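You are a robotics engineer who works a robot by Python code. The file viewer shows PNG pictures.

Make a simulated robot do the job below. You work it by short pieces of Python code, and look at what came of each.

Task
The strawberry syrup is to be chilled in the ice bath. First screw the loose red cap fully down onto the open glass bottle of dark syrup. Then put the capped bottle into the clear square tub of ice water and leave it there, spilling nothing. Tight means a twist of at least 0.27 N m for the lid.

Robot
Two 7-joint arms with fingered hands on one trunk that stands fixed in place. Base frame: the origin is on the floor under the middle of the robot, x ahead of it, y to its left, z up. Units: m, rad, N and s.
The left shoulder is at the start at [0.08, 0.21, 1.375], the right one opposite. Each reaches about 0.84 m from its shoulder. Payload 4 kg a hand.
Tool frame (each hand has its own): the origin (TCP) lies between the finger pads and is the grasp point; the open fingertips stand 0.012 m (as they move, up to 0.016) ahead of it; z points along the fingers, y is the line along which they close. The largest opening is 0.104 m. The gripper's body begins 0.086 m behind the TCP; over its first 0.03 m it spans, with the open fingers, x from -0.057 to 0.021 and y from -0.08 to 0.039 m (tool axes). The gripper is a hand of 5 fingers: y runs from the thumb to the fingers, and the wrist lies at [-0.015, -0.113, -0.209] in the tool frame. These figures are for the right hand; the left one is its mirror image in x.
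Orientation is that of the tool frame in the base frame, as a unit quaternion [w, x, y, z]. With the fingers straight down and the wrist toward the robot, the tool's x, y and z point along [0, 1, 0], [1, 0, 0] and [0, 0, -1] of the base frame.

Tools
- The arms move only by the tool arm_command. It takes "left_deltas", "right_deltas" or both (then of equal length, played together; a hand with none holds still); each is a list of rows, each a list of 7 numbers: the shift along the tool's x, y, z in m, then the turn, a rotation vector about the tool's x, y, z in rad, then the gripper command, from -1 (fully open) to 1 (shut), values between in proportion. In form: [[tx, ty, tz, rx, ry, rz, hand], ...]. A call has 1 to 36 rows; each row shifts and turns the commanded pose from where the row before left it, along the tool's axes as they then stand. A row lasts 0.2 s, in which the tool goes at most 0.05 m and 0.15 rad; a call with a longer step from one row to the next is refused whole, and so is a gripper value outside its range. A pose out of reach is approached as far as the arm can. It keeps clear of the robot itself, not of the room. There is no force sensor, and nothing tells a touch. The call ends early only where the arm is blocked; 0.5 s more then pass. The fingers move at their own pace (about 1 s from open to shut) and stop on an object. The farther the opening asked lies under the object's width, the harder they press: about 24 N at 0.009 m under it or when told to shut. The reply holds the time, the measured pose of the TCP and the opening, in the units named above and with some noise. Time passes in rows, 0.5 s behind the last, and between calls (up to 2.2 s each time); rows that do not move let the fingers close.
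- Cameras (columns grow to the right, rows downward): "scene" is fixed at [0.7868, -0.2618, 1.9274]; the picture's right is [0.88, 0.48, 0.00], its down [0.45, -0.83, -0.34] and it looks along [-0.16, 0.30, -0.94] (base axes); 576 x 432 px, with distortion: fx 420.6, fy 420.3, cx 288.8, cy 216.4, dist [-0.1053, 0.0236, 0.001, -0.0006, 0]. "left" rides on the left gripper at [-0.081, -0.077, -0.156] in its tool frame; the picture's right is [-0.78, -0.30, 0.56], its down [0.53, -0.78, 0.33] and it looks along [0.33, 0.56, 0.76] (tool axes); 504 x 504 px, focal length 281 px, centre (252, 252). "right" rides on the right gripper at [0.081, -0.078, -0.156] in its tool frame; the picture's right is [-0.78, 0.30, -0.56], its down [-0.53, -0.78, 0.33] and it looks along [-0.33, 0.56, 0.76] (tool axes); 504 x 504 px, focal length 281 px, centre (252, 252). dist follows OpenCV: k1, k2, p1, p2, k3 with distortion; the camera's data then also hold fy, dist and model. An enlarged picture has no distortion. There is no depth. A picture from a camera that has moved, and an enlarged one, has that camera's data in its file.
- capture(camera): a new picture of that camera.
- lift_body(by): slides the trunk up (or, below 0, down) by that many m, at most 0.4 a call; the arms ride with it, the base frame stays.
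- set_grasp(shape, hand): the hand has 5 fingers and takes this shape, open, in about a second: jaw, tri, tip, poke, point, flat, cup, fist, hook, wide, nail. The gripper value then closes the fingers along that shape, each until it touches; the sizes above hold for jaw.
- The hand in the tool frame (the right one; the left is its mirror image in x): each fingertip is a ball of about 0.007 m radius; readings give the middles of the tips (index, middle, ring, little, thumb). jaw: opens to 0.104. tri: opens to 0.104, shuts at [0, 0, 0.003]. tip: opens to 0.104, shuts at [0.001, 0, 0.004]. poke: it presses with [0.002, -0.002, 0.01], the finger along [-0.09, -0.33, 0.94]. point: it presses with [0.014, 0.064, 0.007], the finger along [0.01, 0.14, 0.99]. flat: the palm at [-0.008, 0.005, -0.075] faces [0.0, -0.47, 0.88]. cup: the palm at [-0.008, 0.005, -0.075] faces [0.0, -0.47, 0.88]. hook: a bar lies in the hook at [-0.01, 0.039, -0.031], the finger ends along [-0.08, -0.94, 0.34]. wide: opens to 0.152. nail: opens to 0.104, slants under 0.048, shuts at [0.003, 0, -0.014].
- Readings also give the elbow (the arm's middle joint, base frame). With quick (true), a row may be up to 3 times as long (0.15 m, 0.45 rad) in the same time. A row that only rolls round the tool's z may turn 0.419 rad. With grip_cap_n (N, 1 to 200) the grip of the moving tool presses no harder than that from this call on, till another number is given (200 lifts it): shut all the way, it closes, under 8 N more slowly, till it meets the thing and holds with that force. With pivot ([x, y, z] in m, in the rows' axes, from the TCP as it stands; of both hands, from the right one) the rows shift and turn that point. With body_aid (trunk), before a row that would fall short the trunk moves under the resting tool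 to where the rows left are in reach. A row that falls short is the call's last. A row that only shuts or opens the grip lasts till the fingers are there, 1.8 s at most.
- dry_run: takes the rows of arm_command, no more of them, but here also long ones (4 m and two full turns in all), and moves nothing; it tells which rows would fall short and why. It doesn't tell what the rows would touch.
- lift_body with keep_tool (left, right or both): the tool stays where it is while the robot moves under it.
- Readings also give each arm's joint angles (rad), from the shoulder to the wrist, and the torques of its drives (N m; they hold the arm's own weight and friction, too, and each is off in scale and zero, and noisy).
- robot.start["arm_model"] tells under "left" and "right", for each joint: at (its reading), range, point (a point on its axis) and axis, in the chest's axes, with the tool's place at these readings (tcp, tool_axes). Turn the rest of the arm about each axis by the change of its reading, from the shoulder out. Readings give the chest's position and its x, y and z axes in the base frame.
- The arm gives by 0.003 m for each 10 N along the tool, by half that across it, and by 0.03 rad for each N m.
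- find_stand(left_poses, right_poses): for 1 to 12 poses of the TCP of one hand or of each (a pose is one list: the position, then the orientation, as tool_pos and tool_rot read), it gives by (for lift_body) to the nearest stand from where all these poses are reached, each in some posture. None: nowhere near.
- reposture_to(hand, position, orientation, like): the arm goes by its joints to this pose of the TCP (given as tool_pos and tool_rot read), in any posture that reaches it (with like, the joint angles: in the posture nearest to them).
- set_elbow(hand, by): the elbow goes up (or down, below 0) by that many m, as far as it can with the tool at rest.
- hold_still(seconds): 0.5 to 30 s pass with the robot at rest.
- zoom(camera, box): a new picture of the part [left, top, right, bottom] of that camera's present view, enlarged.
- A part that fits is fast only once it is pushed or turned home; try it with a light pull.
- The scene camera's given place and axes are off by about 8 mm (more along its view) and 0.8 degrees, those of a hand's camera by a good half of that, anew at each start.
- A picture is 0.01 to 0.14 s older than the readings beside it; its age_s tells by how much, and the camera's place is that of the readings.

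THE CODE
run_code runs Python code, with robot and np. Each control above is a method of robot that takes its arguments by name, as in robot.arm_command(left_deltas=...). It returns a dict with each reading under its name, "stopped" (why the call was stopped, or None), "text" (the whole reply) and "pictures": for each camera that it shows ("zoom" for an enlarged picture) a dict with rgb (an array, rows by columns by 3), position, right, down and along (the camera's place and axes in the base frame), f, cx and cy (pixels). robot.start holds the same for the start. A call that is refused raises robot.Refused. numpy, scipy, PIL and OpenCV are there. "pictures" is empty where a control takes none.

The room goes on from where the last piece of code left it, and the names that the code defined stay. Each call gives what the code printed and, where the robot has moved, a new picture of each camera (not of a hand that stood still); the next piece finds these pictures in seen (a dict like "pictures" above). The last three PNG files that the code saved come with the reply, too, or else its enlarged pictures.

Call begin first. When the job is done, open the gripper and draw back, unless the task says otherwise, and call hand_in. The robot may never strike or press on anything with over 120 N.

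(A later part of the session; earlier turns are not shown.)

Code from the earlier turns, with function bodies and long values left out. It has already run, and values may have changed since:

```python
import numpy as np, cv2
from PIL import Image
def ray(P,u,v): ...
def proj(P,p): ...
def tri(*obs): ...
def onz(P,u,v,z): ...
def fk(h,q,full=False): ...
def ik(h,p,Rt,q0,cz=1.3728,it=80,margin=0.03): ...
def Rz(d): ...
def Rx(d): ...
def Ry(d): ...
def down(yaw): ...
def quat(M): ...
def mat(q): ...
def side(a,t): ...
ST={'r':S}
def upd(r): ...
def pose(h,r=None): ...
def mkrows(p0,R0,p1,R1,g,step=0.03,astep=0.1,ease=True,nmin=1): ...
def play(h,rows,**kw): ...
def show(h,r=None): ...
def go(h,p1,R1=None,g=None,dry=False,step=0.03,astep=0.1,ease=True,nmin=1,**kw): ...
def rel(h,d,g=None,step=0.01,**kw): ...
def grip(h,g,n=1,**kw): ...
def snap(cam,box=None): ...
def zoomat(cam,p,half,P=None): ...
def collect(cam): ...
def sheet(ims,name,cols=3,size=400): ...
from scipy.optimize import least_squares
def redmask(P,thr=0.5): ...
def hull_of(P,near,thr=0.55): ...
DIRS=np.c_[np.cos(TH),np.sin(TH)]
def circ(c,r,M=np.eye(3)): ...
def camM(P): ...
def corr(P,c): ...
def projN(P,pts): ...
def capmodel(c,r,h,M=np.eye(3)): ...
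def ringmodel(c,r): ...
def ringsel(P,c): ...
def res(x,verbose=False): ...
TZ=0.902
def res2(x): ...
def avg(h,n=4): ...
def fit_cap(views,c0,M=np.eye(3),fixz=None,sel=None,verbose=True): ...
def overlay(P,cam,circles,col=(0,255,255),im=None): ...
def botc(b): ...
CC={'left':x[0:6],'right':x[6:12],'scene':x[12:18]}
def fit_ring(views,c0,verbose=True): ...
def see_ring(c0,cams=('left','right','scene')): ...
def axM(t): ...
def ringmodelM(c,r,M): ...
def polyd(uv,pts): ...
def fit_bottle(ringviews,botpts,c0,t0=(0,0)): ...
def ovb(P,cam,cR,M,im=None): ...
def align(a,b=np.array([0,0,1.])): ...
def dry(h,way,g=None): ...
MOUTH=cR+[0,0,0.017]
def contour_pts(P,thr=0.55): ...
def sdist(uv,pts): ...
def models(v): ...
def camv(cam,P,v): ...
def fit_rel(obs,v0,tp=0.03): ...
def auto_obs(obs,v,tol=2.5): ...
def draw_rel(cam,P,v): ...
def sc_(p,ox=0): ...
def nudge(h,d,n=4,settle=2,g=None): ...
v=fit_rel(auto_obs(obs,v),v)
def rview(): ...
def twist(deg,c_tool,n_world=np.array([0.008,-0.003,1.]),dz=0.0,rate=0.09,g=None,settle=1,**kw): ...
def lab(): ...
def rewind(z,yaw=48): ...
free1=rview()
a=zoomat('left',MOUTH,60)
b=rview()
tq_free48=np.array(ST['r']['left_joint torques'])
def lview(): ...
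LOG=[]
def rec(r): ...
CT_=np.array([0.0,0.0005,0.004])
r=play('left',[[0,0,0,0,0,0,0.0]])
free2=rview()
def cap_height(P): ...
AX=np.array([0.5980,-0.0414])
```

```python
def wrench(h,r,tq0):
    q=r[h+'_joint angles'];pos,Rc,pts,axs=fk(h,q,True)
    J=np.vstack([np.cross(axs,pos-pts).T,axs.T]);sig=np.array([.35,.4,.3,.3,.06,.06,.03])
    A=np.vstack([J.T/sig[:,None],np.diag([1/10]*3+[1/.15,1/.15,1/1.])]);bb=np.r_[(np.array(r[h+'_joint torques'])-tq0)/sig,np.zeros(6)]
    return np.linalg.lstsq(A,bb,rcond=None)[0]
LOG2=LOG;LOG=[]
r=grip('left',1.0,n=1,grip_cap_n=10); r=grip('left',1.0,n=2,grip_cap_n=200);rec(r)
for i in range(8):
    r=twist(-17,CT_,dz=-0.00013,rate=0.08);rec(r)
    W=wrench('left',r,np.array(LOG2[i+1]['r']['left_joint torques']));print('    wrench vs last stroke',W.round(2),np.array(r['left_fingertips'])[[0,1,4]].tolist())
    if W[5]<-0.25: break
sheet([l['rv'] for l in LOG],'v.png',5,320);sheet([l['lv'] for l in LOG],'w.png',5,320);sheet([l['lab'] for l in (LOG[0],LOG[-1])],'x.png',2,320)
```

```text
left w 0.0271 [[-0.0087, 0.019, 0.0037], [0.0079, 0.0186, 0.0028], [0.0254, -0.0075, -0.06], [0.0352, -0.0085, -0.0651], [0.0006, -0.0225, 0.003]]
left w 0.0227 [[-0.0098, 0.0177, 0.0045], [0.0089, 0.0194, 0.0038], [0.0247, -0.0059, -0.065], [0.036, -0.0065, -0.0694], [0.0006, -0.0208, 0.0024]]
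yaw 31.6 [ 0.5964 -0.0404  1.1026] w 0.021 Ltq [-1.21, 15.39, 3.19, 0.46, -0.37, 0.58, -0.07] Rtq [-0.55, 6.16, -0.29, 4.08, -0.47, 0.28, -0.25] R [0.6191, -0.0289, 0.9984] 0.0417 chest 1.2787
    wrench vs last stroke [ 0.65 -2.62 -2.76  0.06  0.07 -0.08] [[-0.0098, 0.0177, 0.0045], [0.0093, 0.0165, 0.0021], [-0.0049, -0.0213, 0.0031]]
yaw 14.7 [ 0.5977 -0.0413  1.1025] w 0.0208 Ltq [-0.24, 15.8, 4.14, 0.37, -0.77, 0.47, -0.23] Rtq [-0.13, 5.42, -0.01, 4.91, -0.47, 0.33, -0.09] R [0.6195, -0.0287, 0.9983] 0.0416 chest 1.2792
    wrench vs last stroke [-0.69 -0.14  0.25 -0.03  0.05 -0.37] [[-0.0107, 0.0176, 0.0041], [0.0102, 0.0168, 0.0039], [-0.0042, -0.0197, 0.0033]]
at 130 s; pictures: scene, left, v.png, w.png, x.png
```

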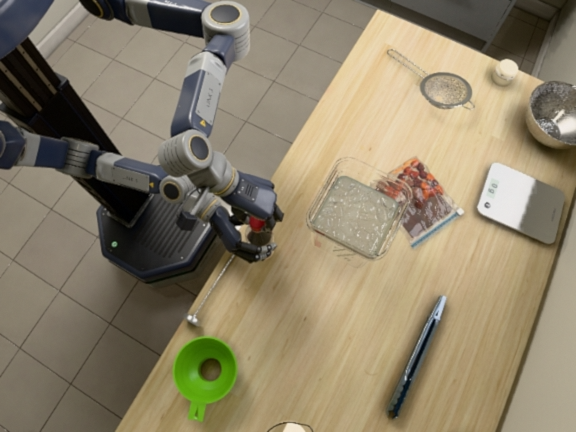

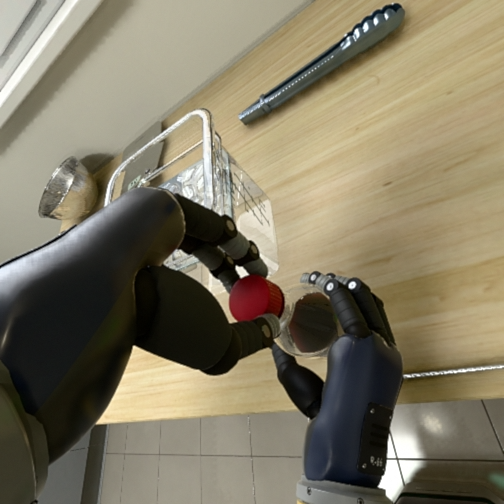

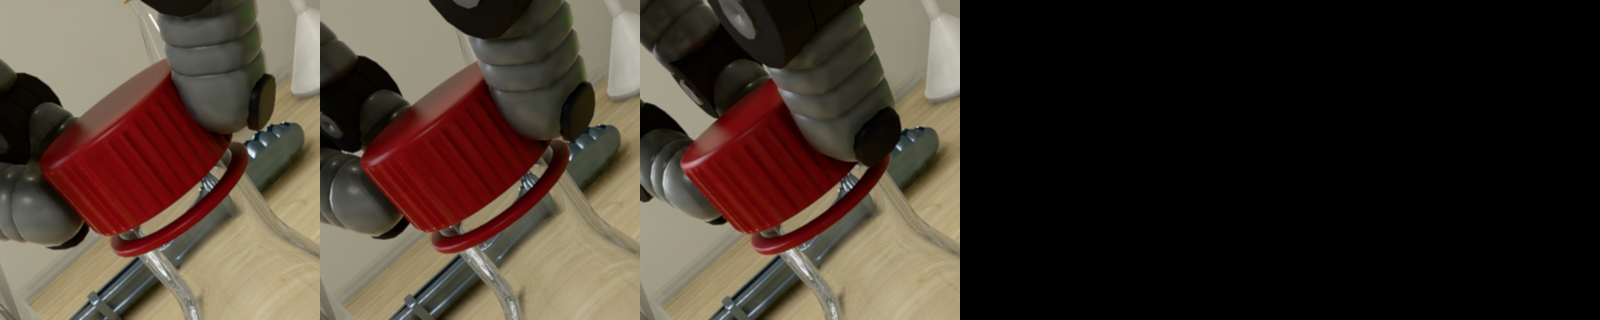

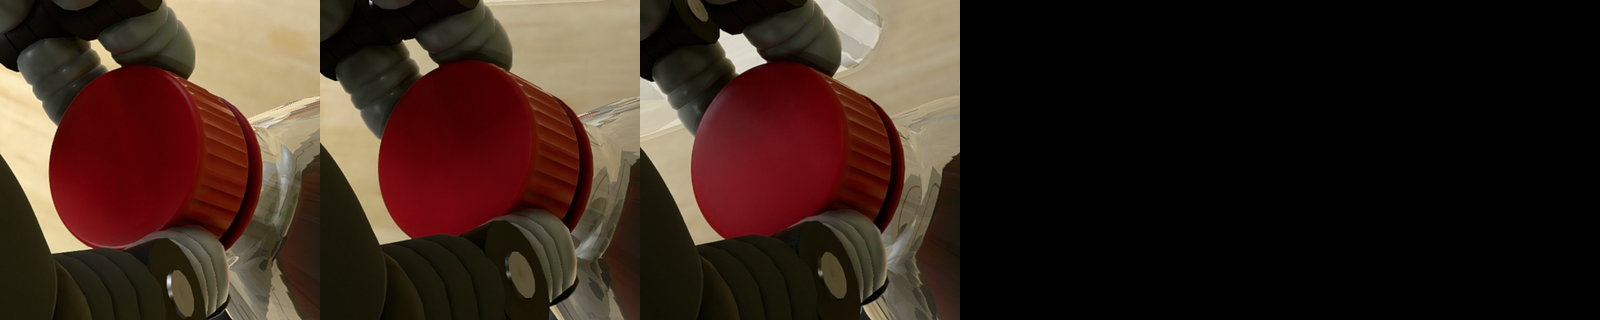

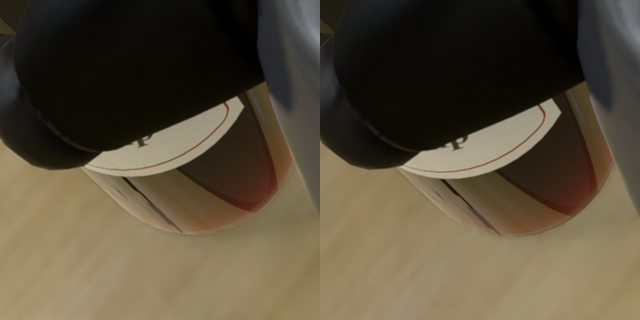

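```python
def tqavg(n=4):
    T=[];U=[]
    for i in range(n):
        r=upd(robot.hold_still(seconds=0.5));T.append(r['left_joint torques']);U.append(r['right_joint torques'])
    r=dict(r);r['left_joint torques']=np.mean(T,0);r['right_joint torques']=np.mean(U,0);return r
def yaw_of(r):
    M=mat(r['left_tool_rot']);return np.degrees(np.arctan2(M[1,1],M[0,1]))
Y2=np.array([yaw_of(l['r']) for l in LOG2]);T2=np.array([l['r']['left_joint torques'] for l in LOG2])
def base_at(y): return np.array([np.interp(-y,-Y2,T2[:,j]) for j in range(7)])
def rib(): return snap('right',[130,150,214,234])
RB=[rib()];LB=[lab()]
r=tqavg();print(r['left_joint torques'].round(2),wrench('left',r,base_at(yaw_of(r))).round(2),r['right_joint torques'].round(2))
for i in range(3):
    r=twist(-5,CT_,rate=0.045);W0=wrench('left',r,base_at(yaw_of(r)));r=tqavg(3)
    print('   ',W0[5].round(2),r['left_joint torques'].round(2),wrench('left',r,base_at(yaw_of(r))).round(2),r['right_joint torques'].round(2),np.array(r['left_fingertips'])[[0,1,4]].tolist())
    RB.append(rib());LB.append(lab())
sheet(RB+LB,'v.png',4,400)
```

```text
[ 0.43 15.95  3.82  0.36 -1.03  0.38 -0.32] [-0.02  0.86  0.17 -0.03 -0.   -0.46] [ 0.61  5.9  -0.    4.97 -0.5   0.36 -0.15]
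yaw 10.0 [ 0.5976 -0.0411  1.1029] w 0.0204 Ltq [1.63, 15.45, 4.15, 0.39, -1.0, 0.0, -0.43] Rtq [1.12, 5.5, 0.79, 5.34, -0.69, -0.04, -0.05] R [0.62, -0.0267, 0.998] 0.0415 chest 1.2794
    -0.57 [ 1.29 15.72  3.81  0.17 -1.08 -0.06 -0.4 ] [-0.84  2.88  0.28 -0.04 -0.02 -0.46] [ 1.84  5.27  1.    5.4  -0.61  0.01 -0.11] [[-0.0099, 0.0164, 0.0044], [0.0088, 0.0185, 0.0039], [-0.0013, -0.0197, 0.0034]]
yaw 4.9 [ 0.5982 -0.0415  1.1022] w 0.0202 Ltq [1.42, 14.44, 3.39, -0.1, -0.96, 0.02, -0.46] Rtq [2.14, 5.35, 1.15, 5.28, -0.72, 0.07, -0.13] R [0.6201, -0.0266, 0.9979] 0.0416 chest 1.2795
    -0.53 [ 1.47 14.68  3.36  0.03 -0.95 -0.05 -0.44] [-0.23  2.94 -2.09 -0.05 -0.04 -0.49] [ 1.74  4.9   0.97  5.31 -0.65 -0.03 -0.16] [[-0.0099, 0.0164, 0.0044], [0.0088, 0.0185, 0.0039], [-0.0016, -0.0201, 0.0032]]
yaw -0.1 [ 0.5983 -0.041   1.1024] w 0.0202 Ltq [1.69, 15.04, 4.02, 0.38, -1.07, 0.22, -0.51] Rtq [1.99, 5.12, 1.04, 5.18, -0.71, -0.11, -0.16] R [0.6205, -0.0262, 0.9979] 0.041 chest 1.2794
    -0.63 [ 1.51 15.4   3.92  0.02 -1.15  0.14 -0.45] [ 0.29  2.82 -0.92 -0.05 -0.06 -0.51] [ 1.74  4.74  1.24  5.46 -0.63 -0.07 -0.18] [[-0.0099, 0.0164, 0.0044], [0.0088, 0.0185, 0.0039], [-0.0016, -0.0201, 0.0032]]
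at 139 s; pictures: scene, left, v.png
```

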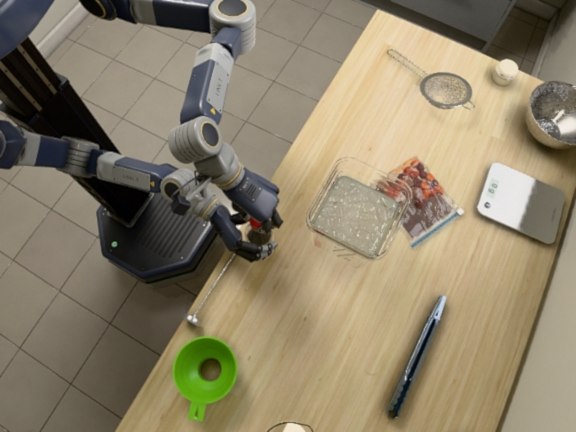

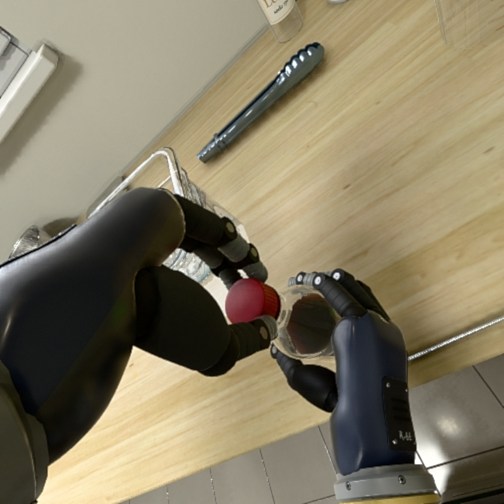

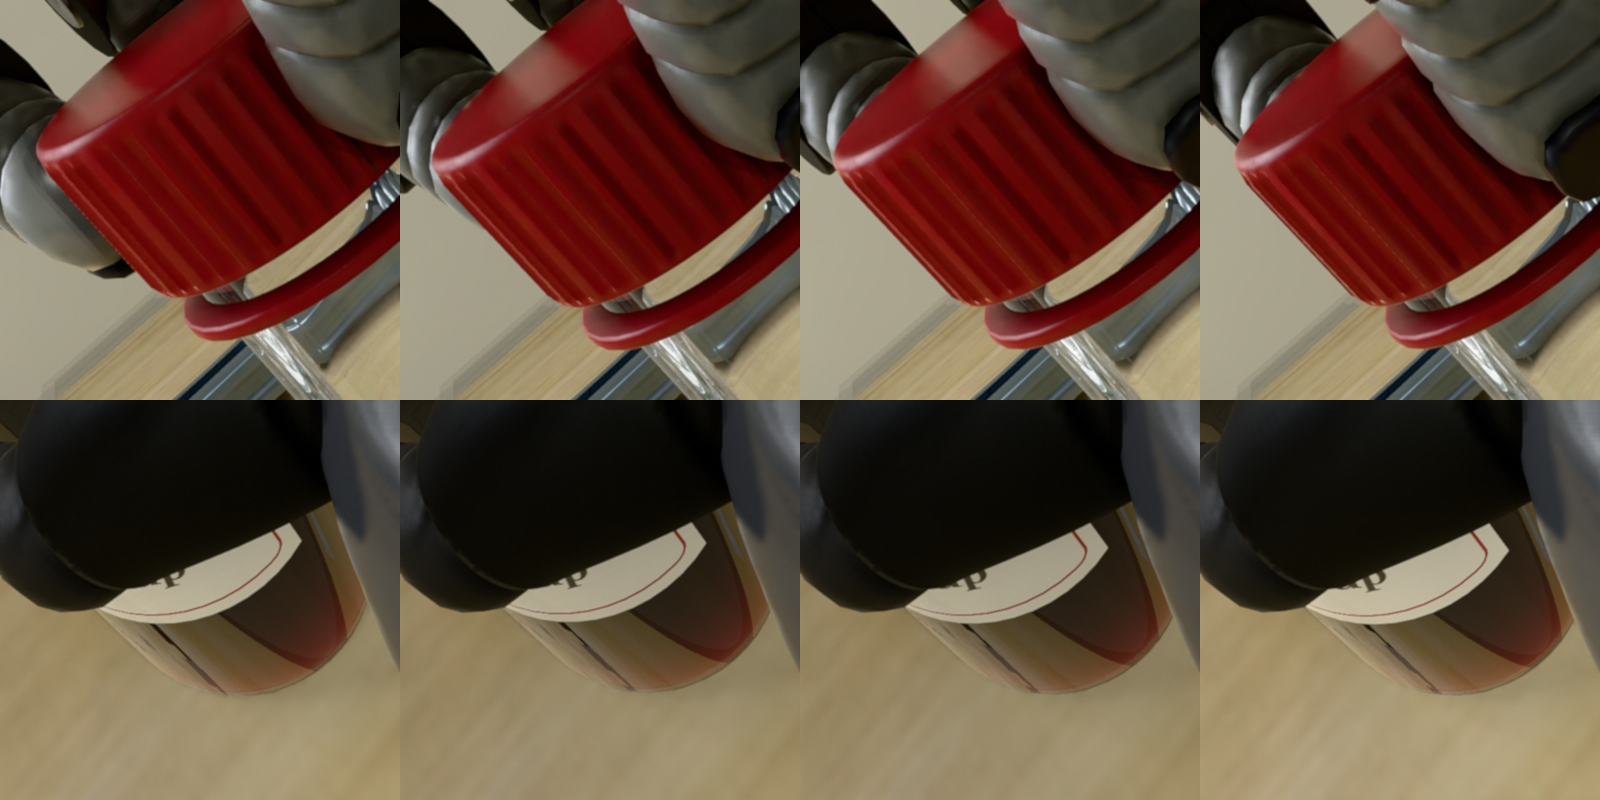

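```python
r=play('left',[[0,0,0,0,0,0,0.0]]);r=tqavg(3);print('open',r['left_joint torques'].round(2),r['right_joint torques'].round(2))
rel('left',[0,0,0.04],step=0.012)
free3=rview();cap_height(free3)
go('left',[0.60,-0.02,1.20],down(30),step=0.02)
TV=[snap('left')]
lem=snap('right',[160,80,220,140])
sheet([free2,free3,lem],'v.png',3,500)
```

```text
open [ 0.28 14.86  4.17  0.34 -0.71  0.42  0.06] [ 0.46  5.31  0.41  4.25 -0.63  0.05 -0.22]
left pos [ 0.5961 -0.0411  1.1429] z [-0.008  0.    -1.   ] y [ 1.    -0.016 -0.008] w 0.052 q [0.07, 1.655, -1.388, 1.196, 1.012, -1.475, 1.089] elb [0.3773, 0.2495, 1.2961] chest 1.2737 t 143.7
cap top above ring centre 0.01923 gap to ring top 0.00283 [ 0.5974 -0.0426  1.0872  0.0086  0.005 ] rms 0.73 156 86
left pos [ 0.6006 -0.0199  1.2002] z [-0.004 -0.002 -1.   ] y [ 0.868  0.496 -0.004] w 0.052 q [-0.093, 1.775, -1.388, 0.967, 0.974, -1.801, 1.436] elb [0.3775, 0.203, 1.3341] chest 1.2769 t 145.9
at 146 s; pictures: scene, left, v.png
```

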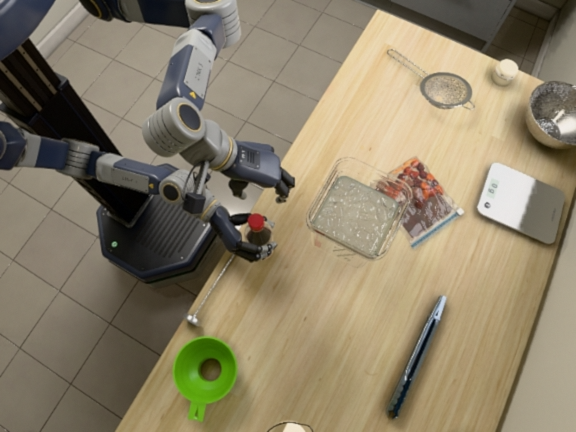

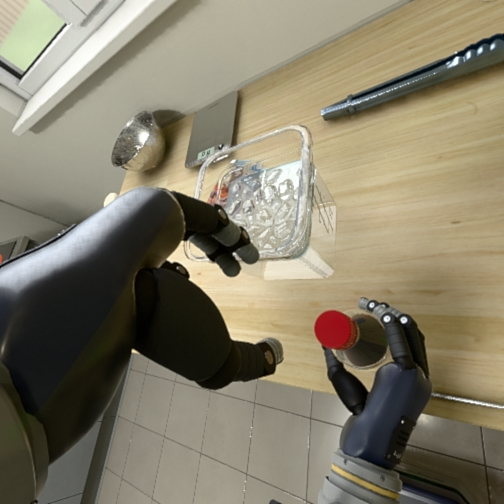

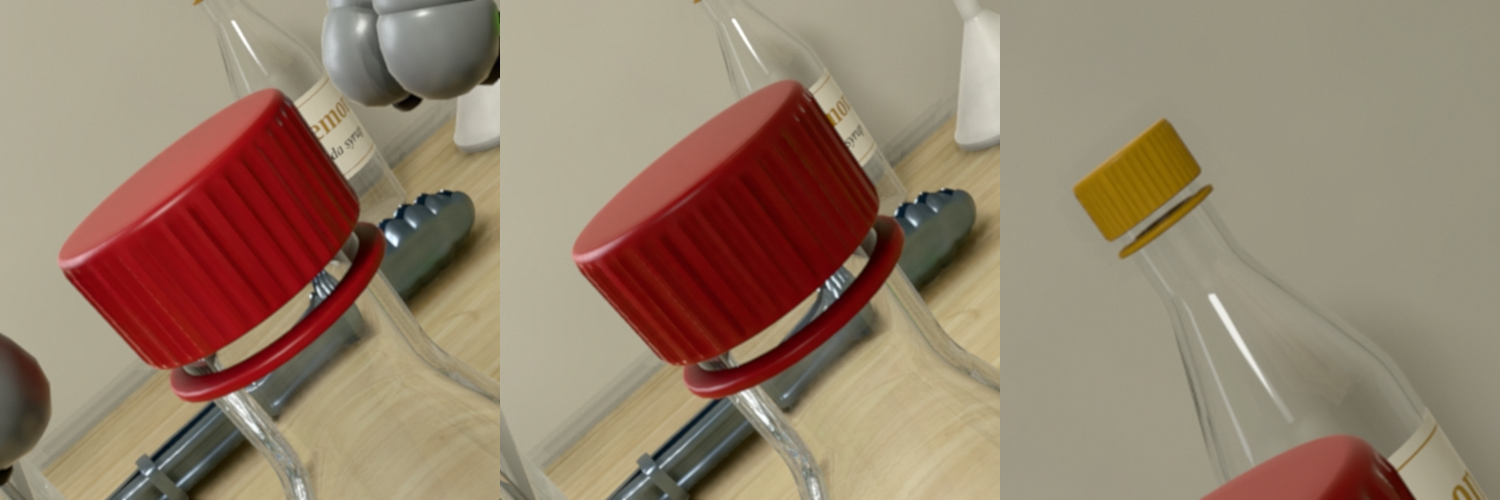

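```python
nudge('right',[0,0,0.0015],n=1,settle=1)
for g in (0.1,-0.15,-0.4,-1.0): r=grip('right',g)
print(r['right_joint torques']);show('right')
p0,M0=pose('right')
W1=p0-0.085*M0[:,2];W2=np.array([0.54,-0.20,1.12])
dry('right',[(W1,M0),(W2,M0)])
```

```text
right [0.6198, -0.0271, 0.9979] tq [0.01, 5.51, 0.01, 5.74, -0.68, 0.35, -0.09] w 0.0411
right w 0.044 [[0.0075, 0.0269, 0.0025], [-0.0113, 0.0271, 0.0038], [-0.0268, 0.0311, 0.0006], [-0.0419, 0.0361, -0.0129], [0.0011, -0.0299, 0.0021]]
right w 0.0584 [[0.0058, 0.0369, 0.0042], [-0.0109, 0.0369, 0.0042], [-0.0282, 0.0364, 0.0008], [-0.0418, 0.0399, -0.0135], [0.0002, -0.0379, 0.0014]]
right w 0.0695 [[0.0059, 0.0428, 0.0038], [-0.0113, 0.0442, 0.0038], [-0.0279, 0.044, 0.0008], [-0.0418, 0.0458, -0.0138], [0.0004, -0.0438, 0.0025]]
right w 0.1034 [[0.0064, 0.0578, 0.0033], [-0.0118, 0.059, 0.0042], [-0.0283, 0.0584, 0.0009], [-0.0422, 0.056, -0.0178], [-0.0001, -0.0592, 0.0013]]
[0.11, 7.3, -1.06, 6.52, -0.56, 1.07, 0.01]
right pos [ 0.6194 -0.0268  0.9964] z [ 0.796  0.497 -0.346] y [ 0.549 -0.833  0.067] w 0.1034 q [-1.337, 0.442, 1.15, 1.484, -1.119, -0.44, 2.035] elb [0.0921, -0.0877, 0.9982] chest 1.2763 t 150.1
3 rows: every row is in reach
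right fingertips at the last pose, as now bent (base frame): [[0.576, -0.246, 1.129], [0.573, -0.25, 1.112], [0.566, -0.256, 1.098], [0.546, -0.266, 1.091], [0.508, -0.15, 1.115]]
at 150 s; pictures: scene, right
```

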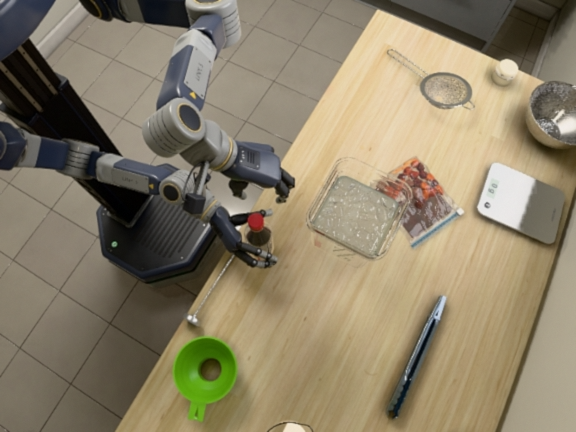

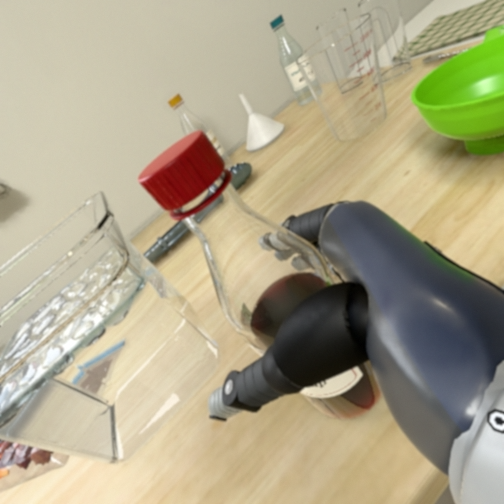

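```python
go('right',W1,M0,step=0.02)
go('right',W2,M0,step=0.03)
go('right',[0.53,-0.25,1.14],side(50,20),step=0.03)
TUB=np.array([0.768,0.096,1.09])
tl=zoomat('left',TUB-[0,0,.03],110);ts=zoomat('scene',TUB-[0,0,.05],75);tr=zoomat('right',TUB-[0,0,.06],120)
def rr(c,hw,yaw,z,rad=0.025):
    pts=[]
    for k,(sx,sy) in enumerate([(1,1),(-1,1),(-1,-1),(1,-1)]):
        for t in np.linspace(k*np.pi/2,(k+1)*np.pi/2,8): pts.append([sx*(hw-rad)+rad*np.cos(t),sy*(hw-rad)+rad*np.sin(t),0])
    pts=np.array(pts)@Rz(yaw).T+[c[0],c[1],z];return pts
def ovt(P,cam,shapes):
    Q=corr(P,CC[cam]);im=P['rgb'].copy()
    for s in shapes: cv2.polylines(im,[projN(Q,s).round().astype(np.int32)],True,(255,0,255),1)
    return im
sh=[rr([.771,.097],.094,0,1.085),rr([.771,.097],.075,0,TZ)]
for nm,P,cam in (('a',tl,'left'),('b',ts,'scene'),('c',tr,'right')):
    if P is not None: Image.fromarray(ovt(P,cam,sh)).save(nm+'.png')
```

```text
right pos [ 0.5522 -0.0692  1.0251] z [ 0.796  0.497 -0.346] y [ 0.549 -0.833  0.067] w 0.1034 q [-1.66, 0.052, 1.203, 1.829, -0.894, -0.747, 2.131] elb [0.0587, -0.2036, 0.9764] chest 1.2771 t 152.4
right pos [ 0.5386 -0.2008  1.1215] z [ 0.794  0.501 -0.345] y [ 0.553 -0.83   0.068] w 0.1034 q [-1.176, 0.166, 1.272, 2.166, -0.065, -0.876, 1.189] elb [0.0771, -0.1615, 0.9803] chest 1.2754 t 154.5
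right pos [ 0.5296 -0.2501  1.1387] z [ 0.608  0.718 -0.338] y [ 0.763 -0.646  0.   ] w 0.1034 q [-0.463, 0.454, 1.122, 2.073, 0.571, -1.407, 0.529] elb [0.185, -0.1385, 1.0045] chest 1.2754 t 156.1
at 156 s; pictures: scene, right, a.png, b.png, c.png
```

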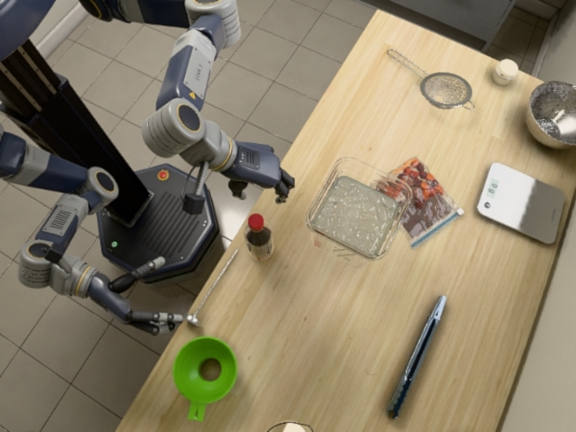

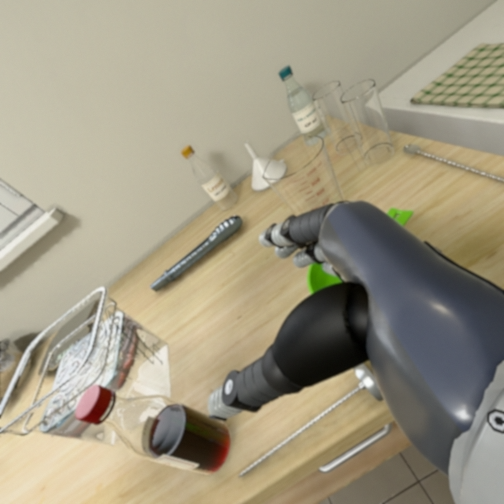

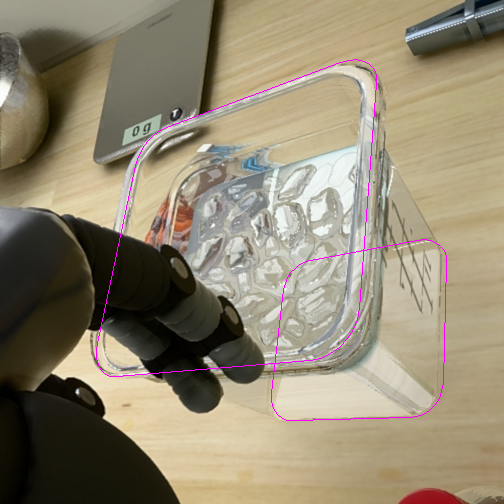

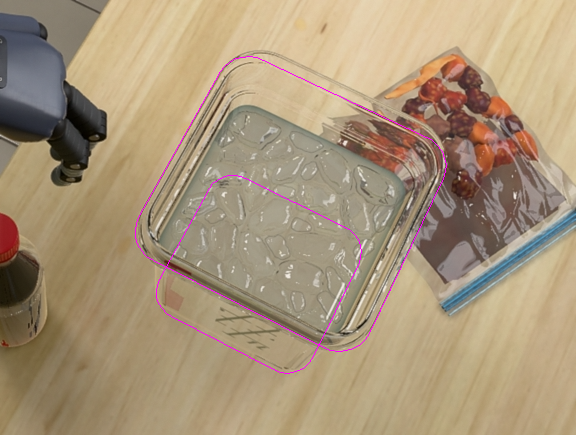

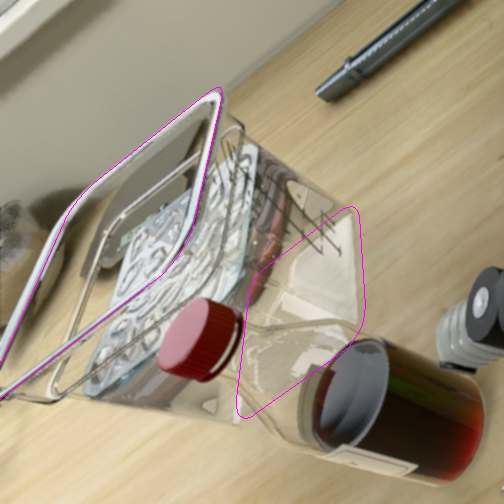

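```python
def lean(psi,L): return down(psi)@Ry(-L)
r=upd(robot.lift_body(by=0.09));show('left');show('right')
TOPC=np.array([0.598,-0.042,1.1055])
a=zoomat('left',TOPC,45);s_=zoomat('scene',TOPC,48);b=zoomat('right',TOPC,45)
def capring_model(c): return np.vstack([capmodel(c,.0163,.015),ringmodel(np.array(c)-[0,0,.0192],.0166)])
def fit_top(views,c0,fixz=None):
    def f(c):
        out=[((projN(corr(P,CC[cam]),capring_model(c))@DIRS.T).max(0)-(H@DIRS.T).max(0)-0.5)/P['f']/0.001 for cam,P,H in views]
        if fixz: out.append([(c[2]-fixz)/0.0001])
        return np.concatenate(out)
    s=least_squares(f,c0,x_scale=.001,loss='soft_l1');print('top',s.x,'rms %.2f'%s.fun.std());return s.x
vs=[(cam,P,hull_of(P,proj(P,TOPC),.55)) for cam,P in (('left',a),('scene',s_),('right',b)) if P is not None]
for w in vs: fit_top([w],TOPC,1.1055)
TOPC=fit_top(vs,TOPC)
for L,ps0,ps1 in [(20,12,27),(25,15,32),(15,8,22)]:
    gp=np.array([TOPC[0],TOPC[1],1.081]);tp=np.array([0.768,0.099,1.083])
    print(L);dry('left',[(gp+[0,0,.07],lean(ps0,L)),(gp,lean(ps0,L)),(gp+[0,0,.215],lean(ps0,L)),(tp+[0,0,.215],lean(ps1,L)),(tp,lean(ps1,L))])
sheet([w[1] for w in vs],'v.png',3,400)
```

```text
left pos [ 0.6021 -0.0196  1.2881] z [-0.003 -0.001 -1.   ] y [ 0.868  0.496 -0.003] w 0.052 q [-0.093, 1.782, -1.395, 0.965, 0.983, -1.801, 1.436] elb [0.375, 0.2041, 1.4234] chest 1.365 t 157.8
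right pos [ 0.5306 -0.2505  1.2275] z [ 0.607  0.718 -0.34 ] y [ 0.763 -0.646 -0.001] w 0.1034 q [-0.468, 0.464, 1.129, 2.073, 0.564, -1.414, 0.525] elb [0.1833, -0.1361, 1.0931] chest 1.365 t 157.8
top [ 0.5952 -0.0419  1.1055] rms 0.30
top [ 0.5948 -0.0402  1.1055] rms 0.27
top [ 0.593  -0.0418  1.1055] rms 4.12
top [ 0.5946 -0.0405  1.1035] rms 3.04
20
12 rows: every row is in reach
left fingertips at the last pose, as now bent (base frame): [[0.801, 0.104, 1.084], [0.794, 0.119, 1.078], [0.742, 0.132, 1.128], [0.735, 0.143, 1.131], [0.738, 0.081, 1.082]]
25
12 rows: every row is in reach
left fingertips at the last pose, as now bent (base frame): [[0.801, 0.107, 1.085], [0.792, 0.121, 1.077], [0.737, 0.133, 1.124], [0.729, 0.144, 1.126], [0.739, 0.079, 1.082]]
15
12 rows: every row is in reach
left fingertips at the last pose, as now bent (base frame): [[0.802, 0.101, 1.083], [0.795, 0.117, 1.079], [0.746, 0.131, 1.131], [0.741, 0.142, 1.135], [0.736, 0.084, 1.082]]
at 158 s; pictures: scene, right, left, v.png
```

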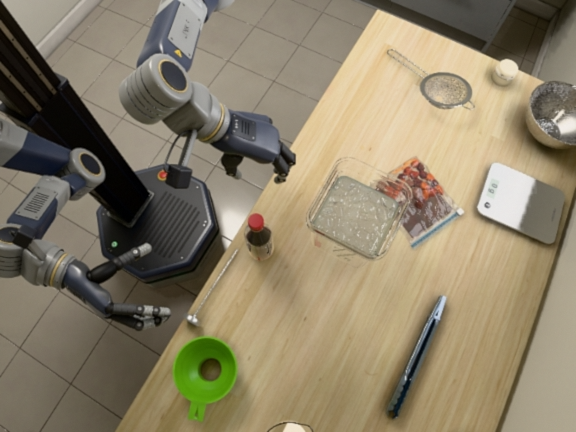

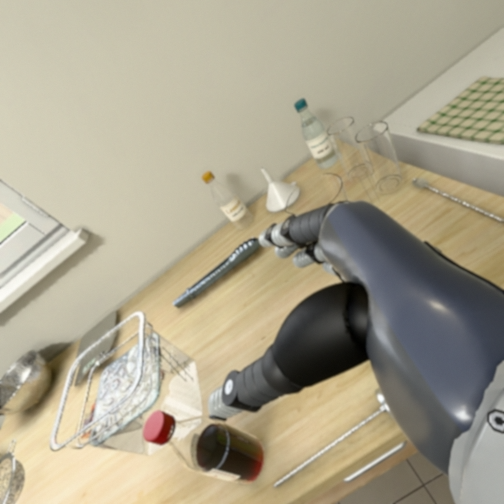

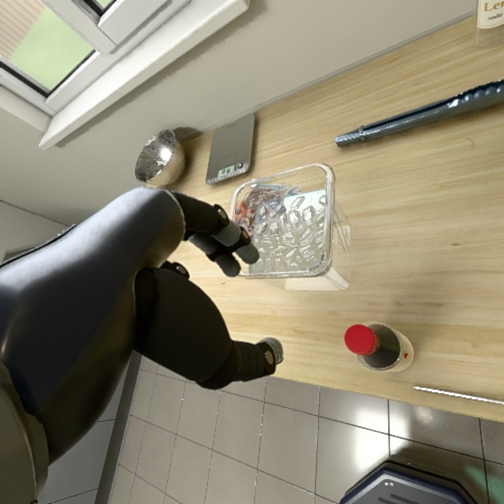

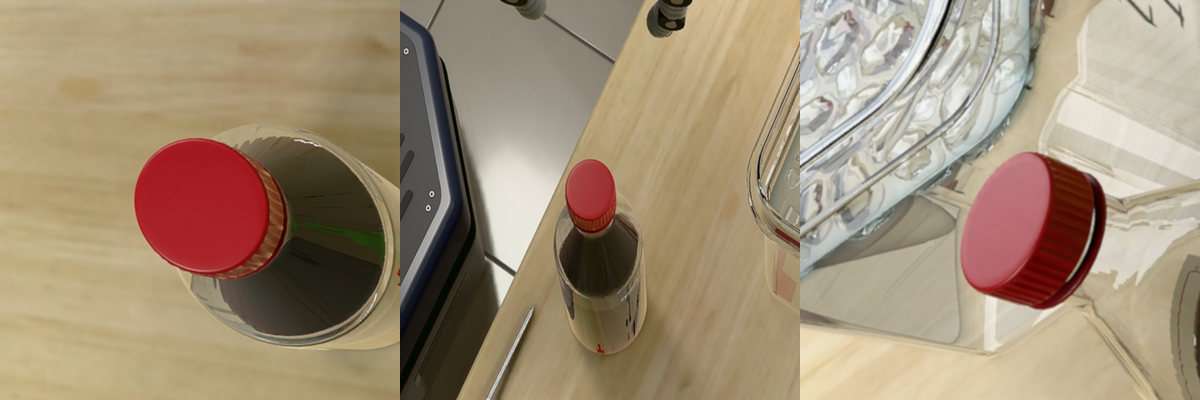

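```python
L0=lean(10,18);L1=lean(25,18)
go('left',[0.595,-0.041,1.14],L0,step=0.025)
a=zoomat('left',TOPC,45);TOPC=fit_top([('left',a,hull_of(a,proj(a,TOPC),.55))],TOPC,1.1055)
xo=down(10)[:,0]
gp=np.array([TOPC[0],TOPC[1],1.0812])+0.0005*xo
go('left',gp+[0,0,.03],L0,step=0.012)
go('left',gp,L0,step=0.008)
NK=TOPC-[0,0,.025]
a=zoomat('left',NK,70);b=zoomat('right',NK,45);s_=zoomat('scene',NK,48)
print(ST['r']['left_joint torques'])
sheet([a,b,s_],'v.png',3,500)
```

```text
left pos [ 0.595  -0.042   1.1424] z [ 0.055 -0.304 -0.951] y [0.984 0.176 0.001] w 0.052 q [0.23, 1.395, -1.463, 1.405, 0.784, -1.241, 1.518] elb [0.3632, 0.2961, 1.3111] chest 1.3658 t 160.1
top [ 0.5967 -0.0421  1.1055] rms 1.70
left pos [ 0.5964 -0.0408  1.1116] z [ 0.055 -0.304 -0.951] y [0.984 0.176 0.001] w 0.052 q [0.232, 1.335, -1.504, 1.379, 0.728, -1.183, 1.536] elb [0.3609, 0.2983, 1.2953] chest 1.3667 t 161.2
left pos [ 0.5963 -0.0424  1.0803] z [ 0.055 -0.304 -0.951] y [0.984 0.178 0.   ] w 0.052 q [0.23, 1.288, -1.55, 1.356, 0.679, -1.131, 1.564] elb [0.354, 0.297, 1.282] chest 1.3655 t 162.9
[0.37, 13.29, 4.23, 1.37, -0.79, 0.59, 0.0]
at 163 s; pictures: scene, left, v.png
```

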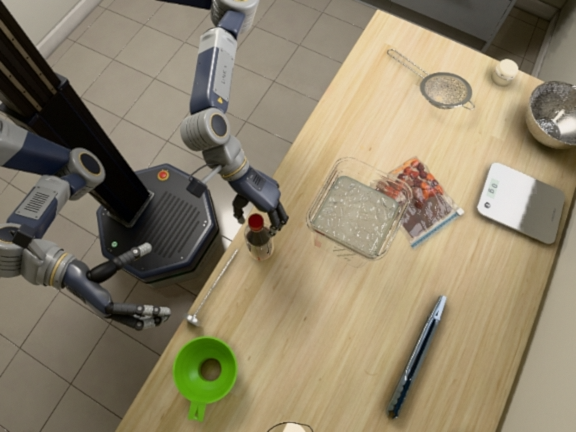

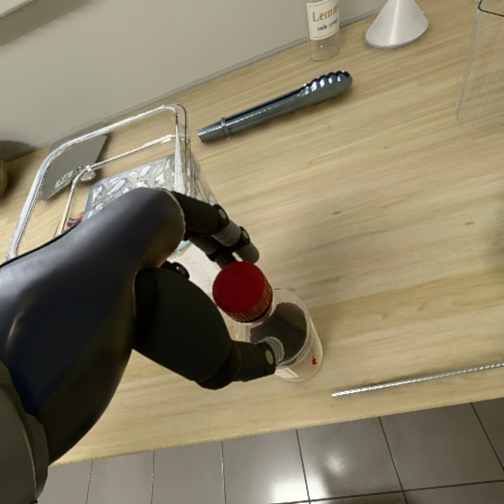

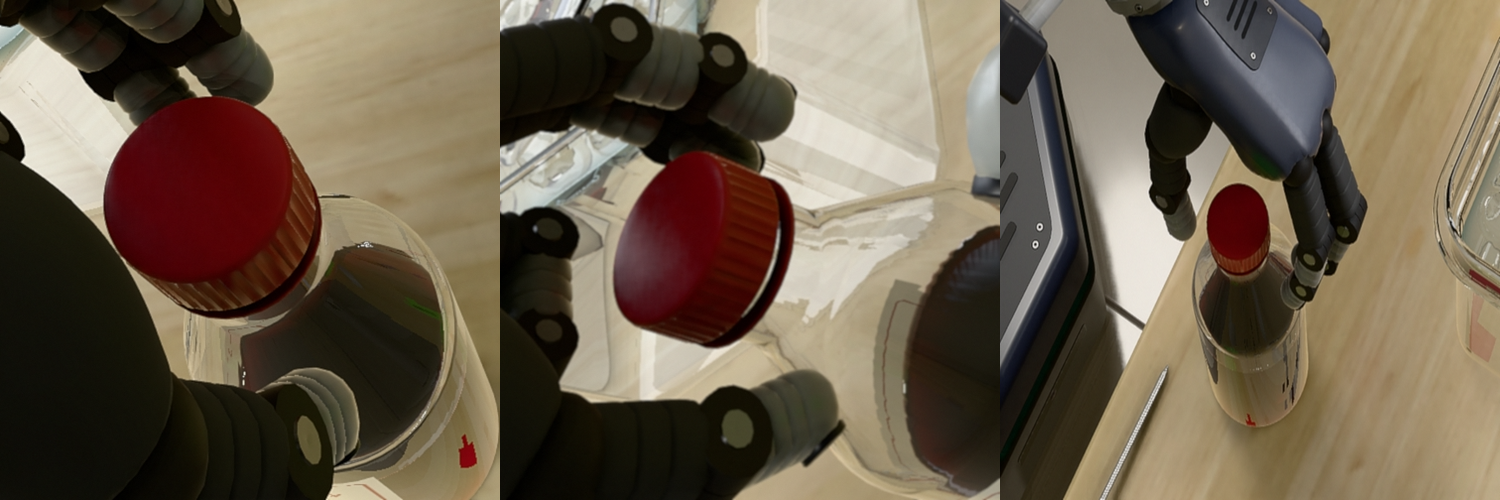

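```python
c=fit_top([('left',a,hull_of(a,proj(a,TOPC),.55))],TOPC,1.1055);pl,Ml=pose('left')
print('neck at z=1.078 in tool',Ml.T@(np.array([c[0],c[1],1.0783])-pl))
tq_empty=np.array(tqavg(2)['left_joint torques']);print(tq_empty)
r=grip('left',0.25)
r=grip('left',1.0,n=2,grip_cap_n=6);print(r['left_joint torques'])
im1=[zoomat('left',NK,70),zoomat('right',NK,45)]
r=grip('left',1.0,n=2,grip_cap_n=200);print(r['left_joint torques']);show('left')
im2=[zoomat('left',NK,70),zoomat('right',NK,45)]
sheet(im1+im2,'v.png',2,500)
```

```text
top [ 0.5962 -0.0419  1.1055] rms 1.93
neck at z=1.078 in tool [ 0.0011 -0.      0.0018]
[ 0.28  13.77   4.47   1.67  -0.705  0.47   0.045]
left w 0.0387 [[-0.0085, 0.0271, 0.0047], [0.0094, 0.0264, 0.0047], [0.0253, -0.0071, -0.0552], [0.0353, -0.008, -0.0618], [-0.0002, -0.0264, 0.0025]]
left w 0.0192 [[-0.009, 0.0152, 0.0042], [0.0091, 0.0166, 0.0043], [0.0254, -0.0071, -0.0601], [0.0365, -0.0078, -0.0659], [-0.0002, -0.0199, 0.0034]]
[0.29, 13.77, 4.32, 1.57, -0.5, 0.33, 0.0]
left w 0.0177 [[-0.0083, 0.0133, 0.0034], [0.009, 0.0163, 0.004], [0.0253, -0.0051, -0.0654], [0.0369, -0.0041, -0.0692], [-0.0004, -0.0181, 0.003]]
[0.63, 13.66, 4.41, 1.4, -0.79, 0.41, 0.06]
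left pos [ 0.5963 -0.0426  1.0803] z [ 0.058 -0.303 -0.951] y [0.984 0.176 0.004] w 0.0177 q [0.229, 1.288, -1.55, 1.356, 0.679, -1.129, 1.564] elb [0.354, 0.297, 1.282] chest 1.3655 t 167.6
at 168 s; pictures: scene, left, v.png
```

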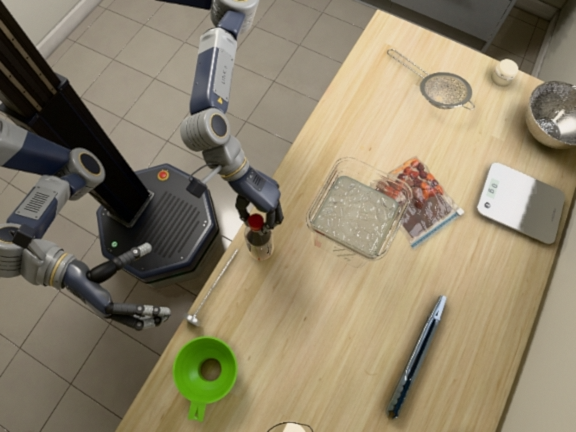

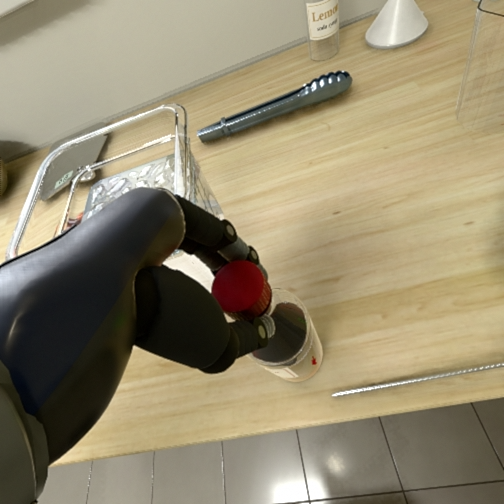

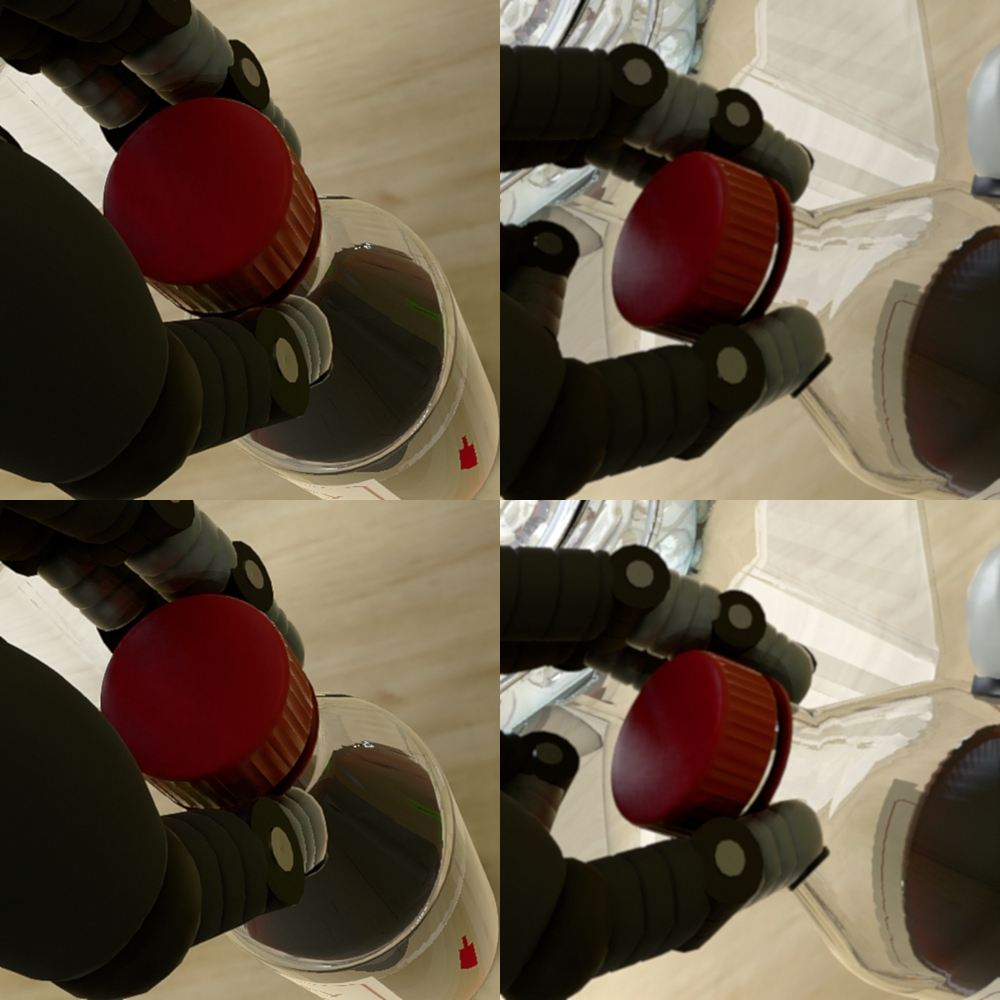

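```python
def lv2(): return snap('left',[170,225,330,385])
ims=[lv2()]
rel('left',[0,0,0.015],step=0.004)
ims.append(lv2());r=tqavg(4);ims.append(lv2())
print(r['left_joint torques'].round(2),wrench('left',r,tq_empty).round(2),r['left_grip_width'],np.array(r['left_fingertips'])[[0,1,4]].tolist())
b=zoomat('right',TOPC-[0,0,.08],80);s_=zoomat('scene',TOPC-[0,0,.08],48)
sheet(ims+[b,s_],'v.png',3,450)
```

```text
left pos [ 0.5974 -0.0423  1.0941] z [ 0.052 -0.301 -0.952] y [ 0.984  0.179 -0.002] w 0.0156 q [0.229, 1.311, -1.524, 1.368, 0.703, -1.161, 1.548] elb [0.355, 0.2953, 1.2861] chest 1.3659 t 169.2
[ 0.25 16.17  6.45  2.16 -1.21  1.02  0.17] [ 0.42 -0.3   5.26 -0.01  0.02 -0.01] 0.0156 [[-0.0083, 0.0133, 0.0034], [0.009, 0.0163, 0.004], [0.0003, -0.018, 0.0028]]
at 171 s; pictures: scene, left, v.png
```

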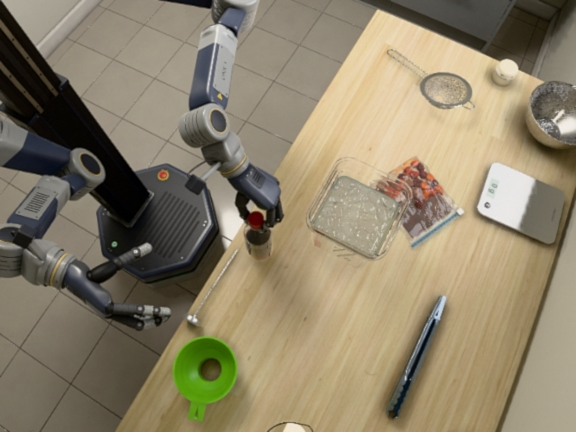

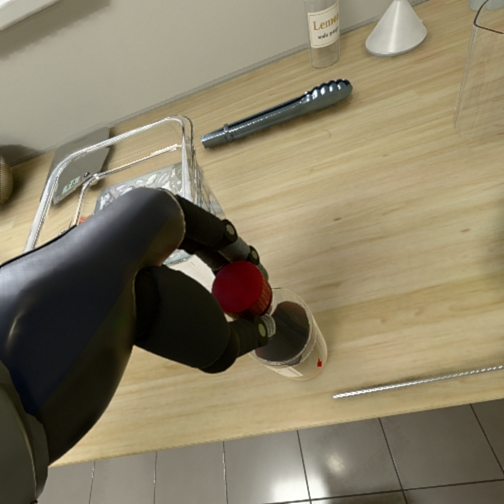

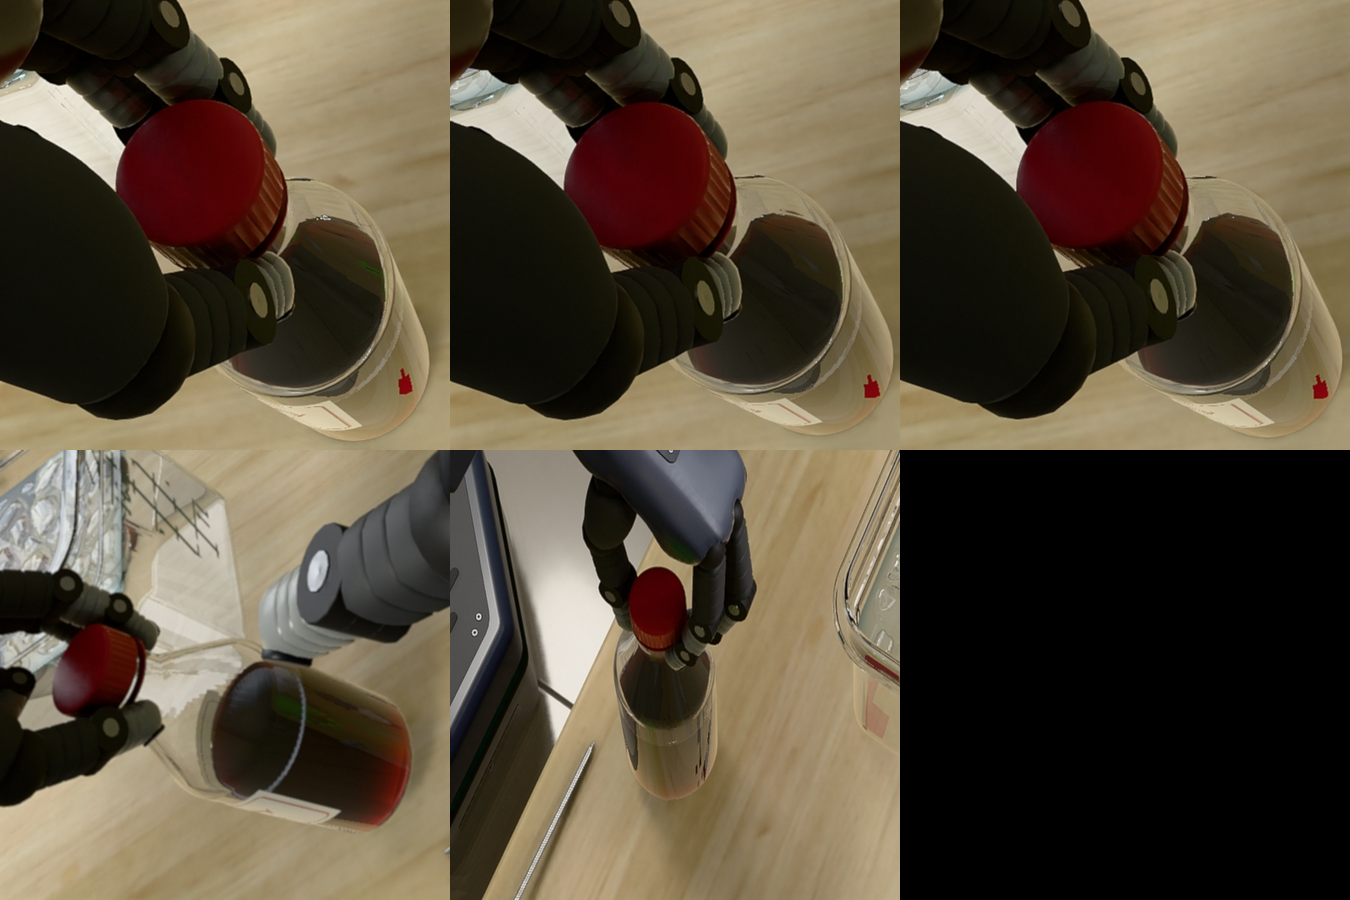

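```python
pl,Ml=pose('left')
go('left',[pl[0],pl[1],1.305],L0,step=0.025)
ims=[lv2()];print(ST['r']['left_joint torques'],ST['r']['left_grip_width'])
ims.append(snap('right'))
if ST['r']['left_grip_width']>0.012:
    go('left',[0.768,0.102,1.305],L1,step=0.02,astep=0.04)
    r=tqavg(2);print(r['left_joint torques'],r['left_grip_width'])
    ims+= [lv2(),zoomat('right',[0.77,0.1,1.12],110),zoomat('scene',[0.77,0.1,1.1],90)]
sheet(ims,'v.png',3,480)
```

```text
left pos [ 0.5946 -0.0412  1.306 ] z [ 0.053 -0.308 -0.95 ] y [ 0.985  0.17  -0.   ] w 0.0155 q [0.185, 1.696, -1.232, 1.311, 1.052, -1.471, 1.358] elb [0.3688, 0.2814, 1.3984] chest 1.3654 t 174.7
[0.56, 17.21, 6.39, -0.01, -1.11, 1.19, 0.19] 0.0155
left pos [0.7703 0.1012 1.3041] z [ 0.131 -0.283 -0.95 ] y [0.908 0.42  0.   ] w 0.0155 q [0.094, 1.723, -1.208, 0.511, 1.021, -1.232, 0.951] elb [0.3751, 0.2536, 1.4069] chest 1.3674 t 179.2
[ 0.295 21.89   2.69   2.015 -0.51   1.655  0.185] 0.0161
at 180 s; pictures: scene, left, v.png
```

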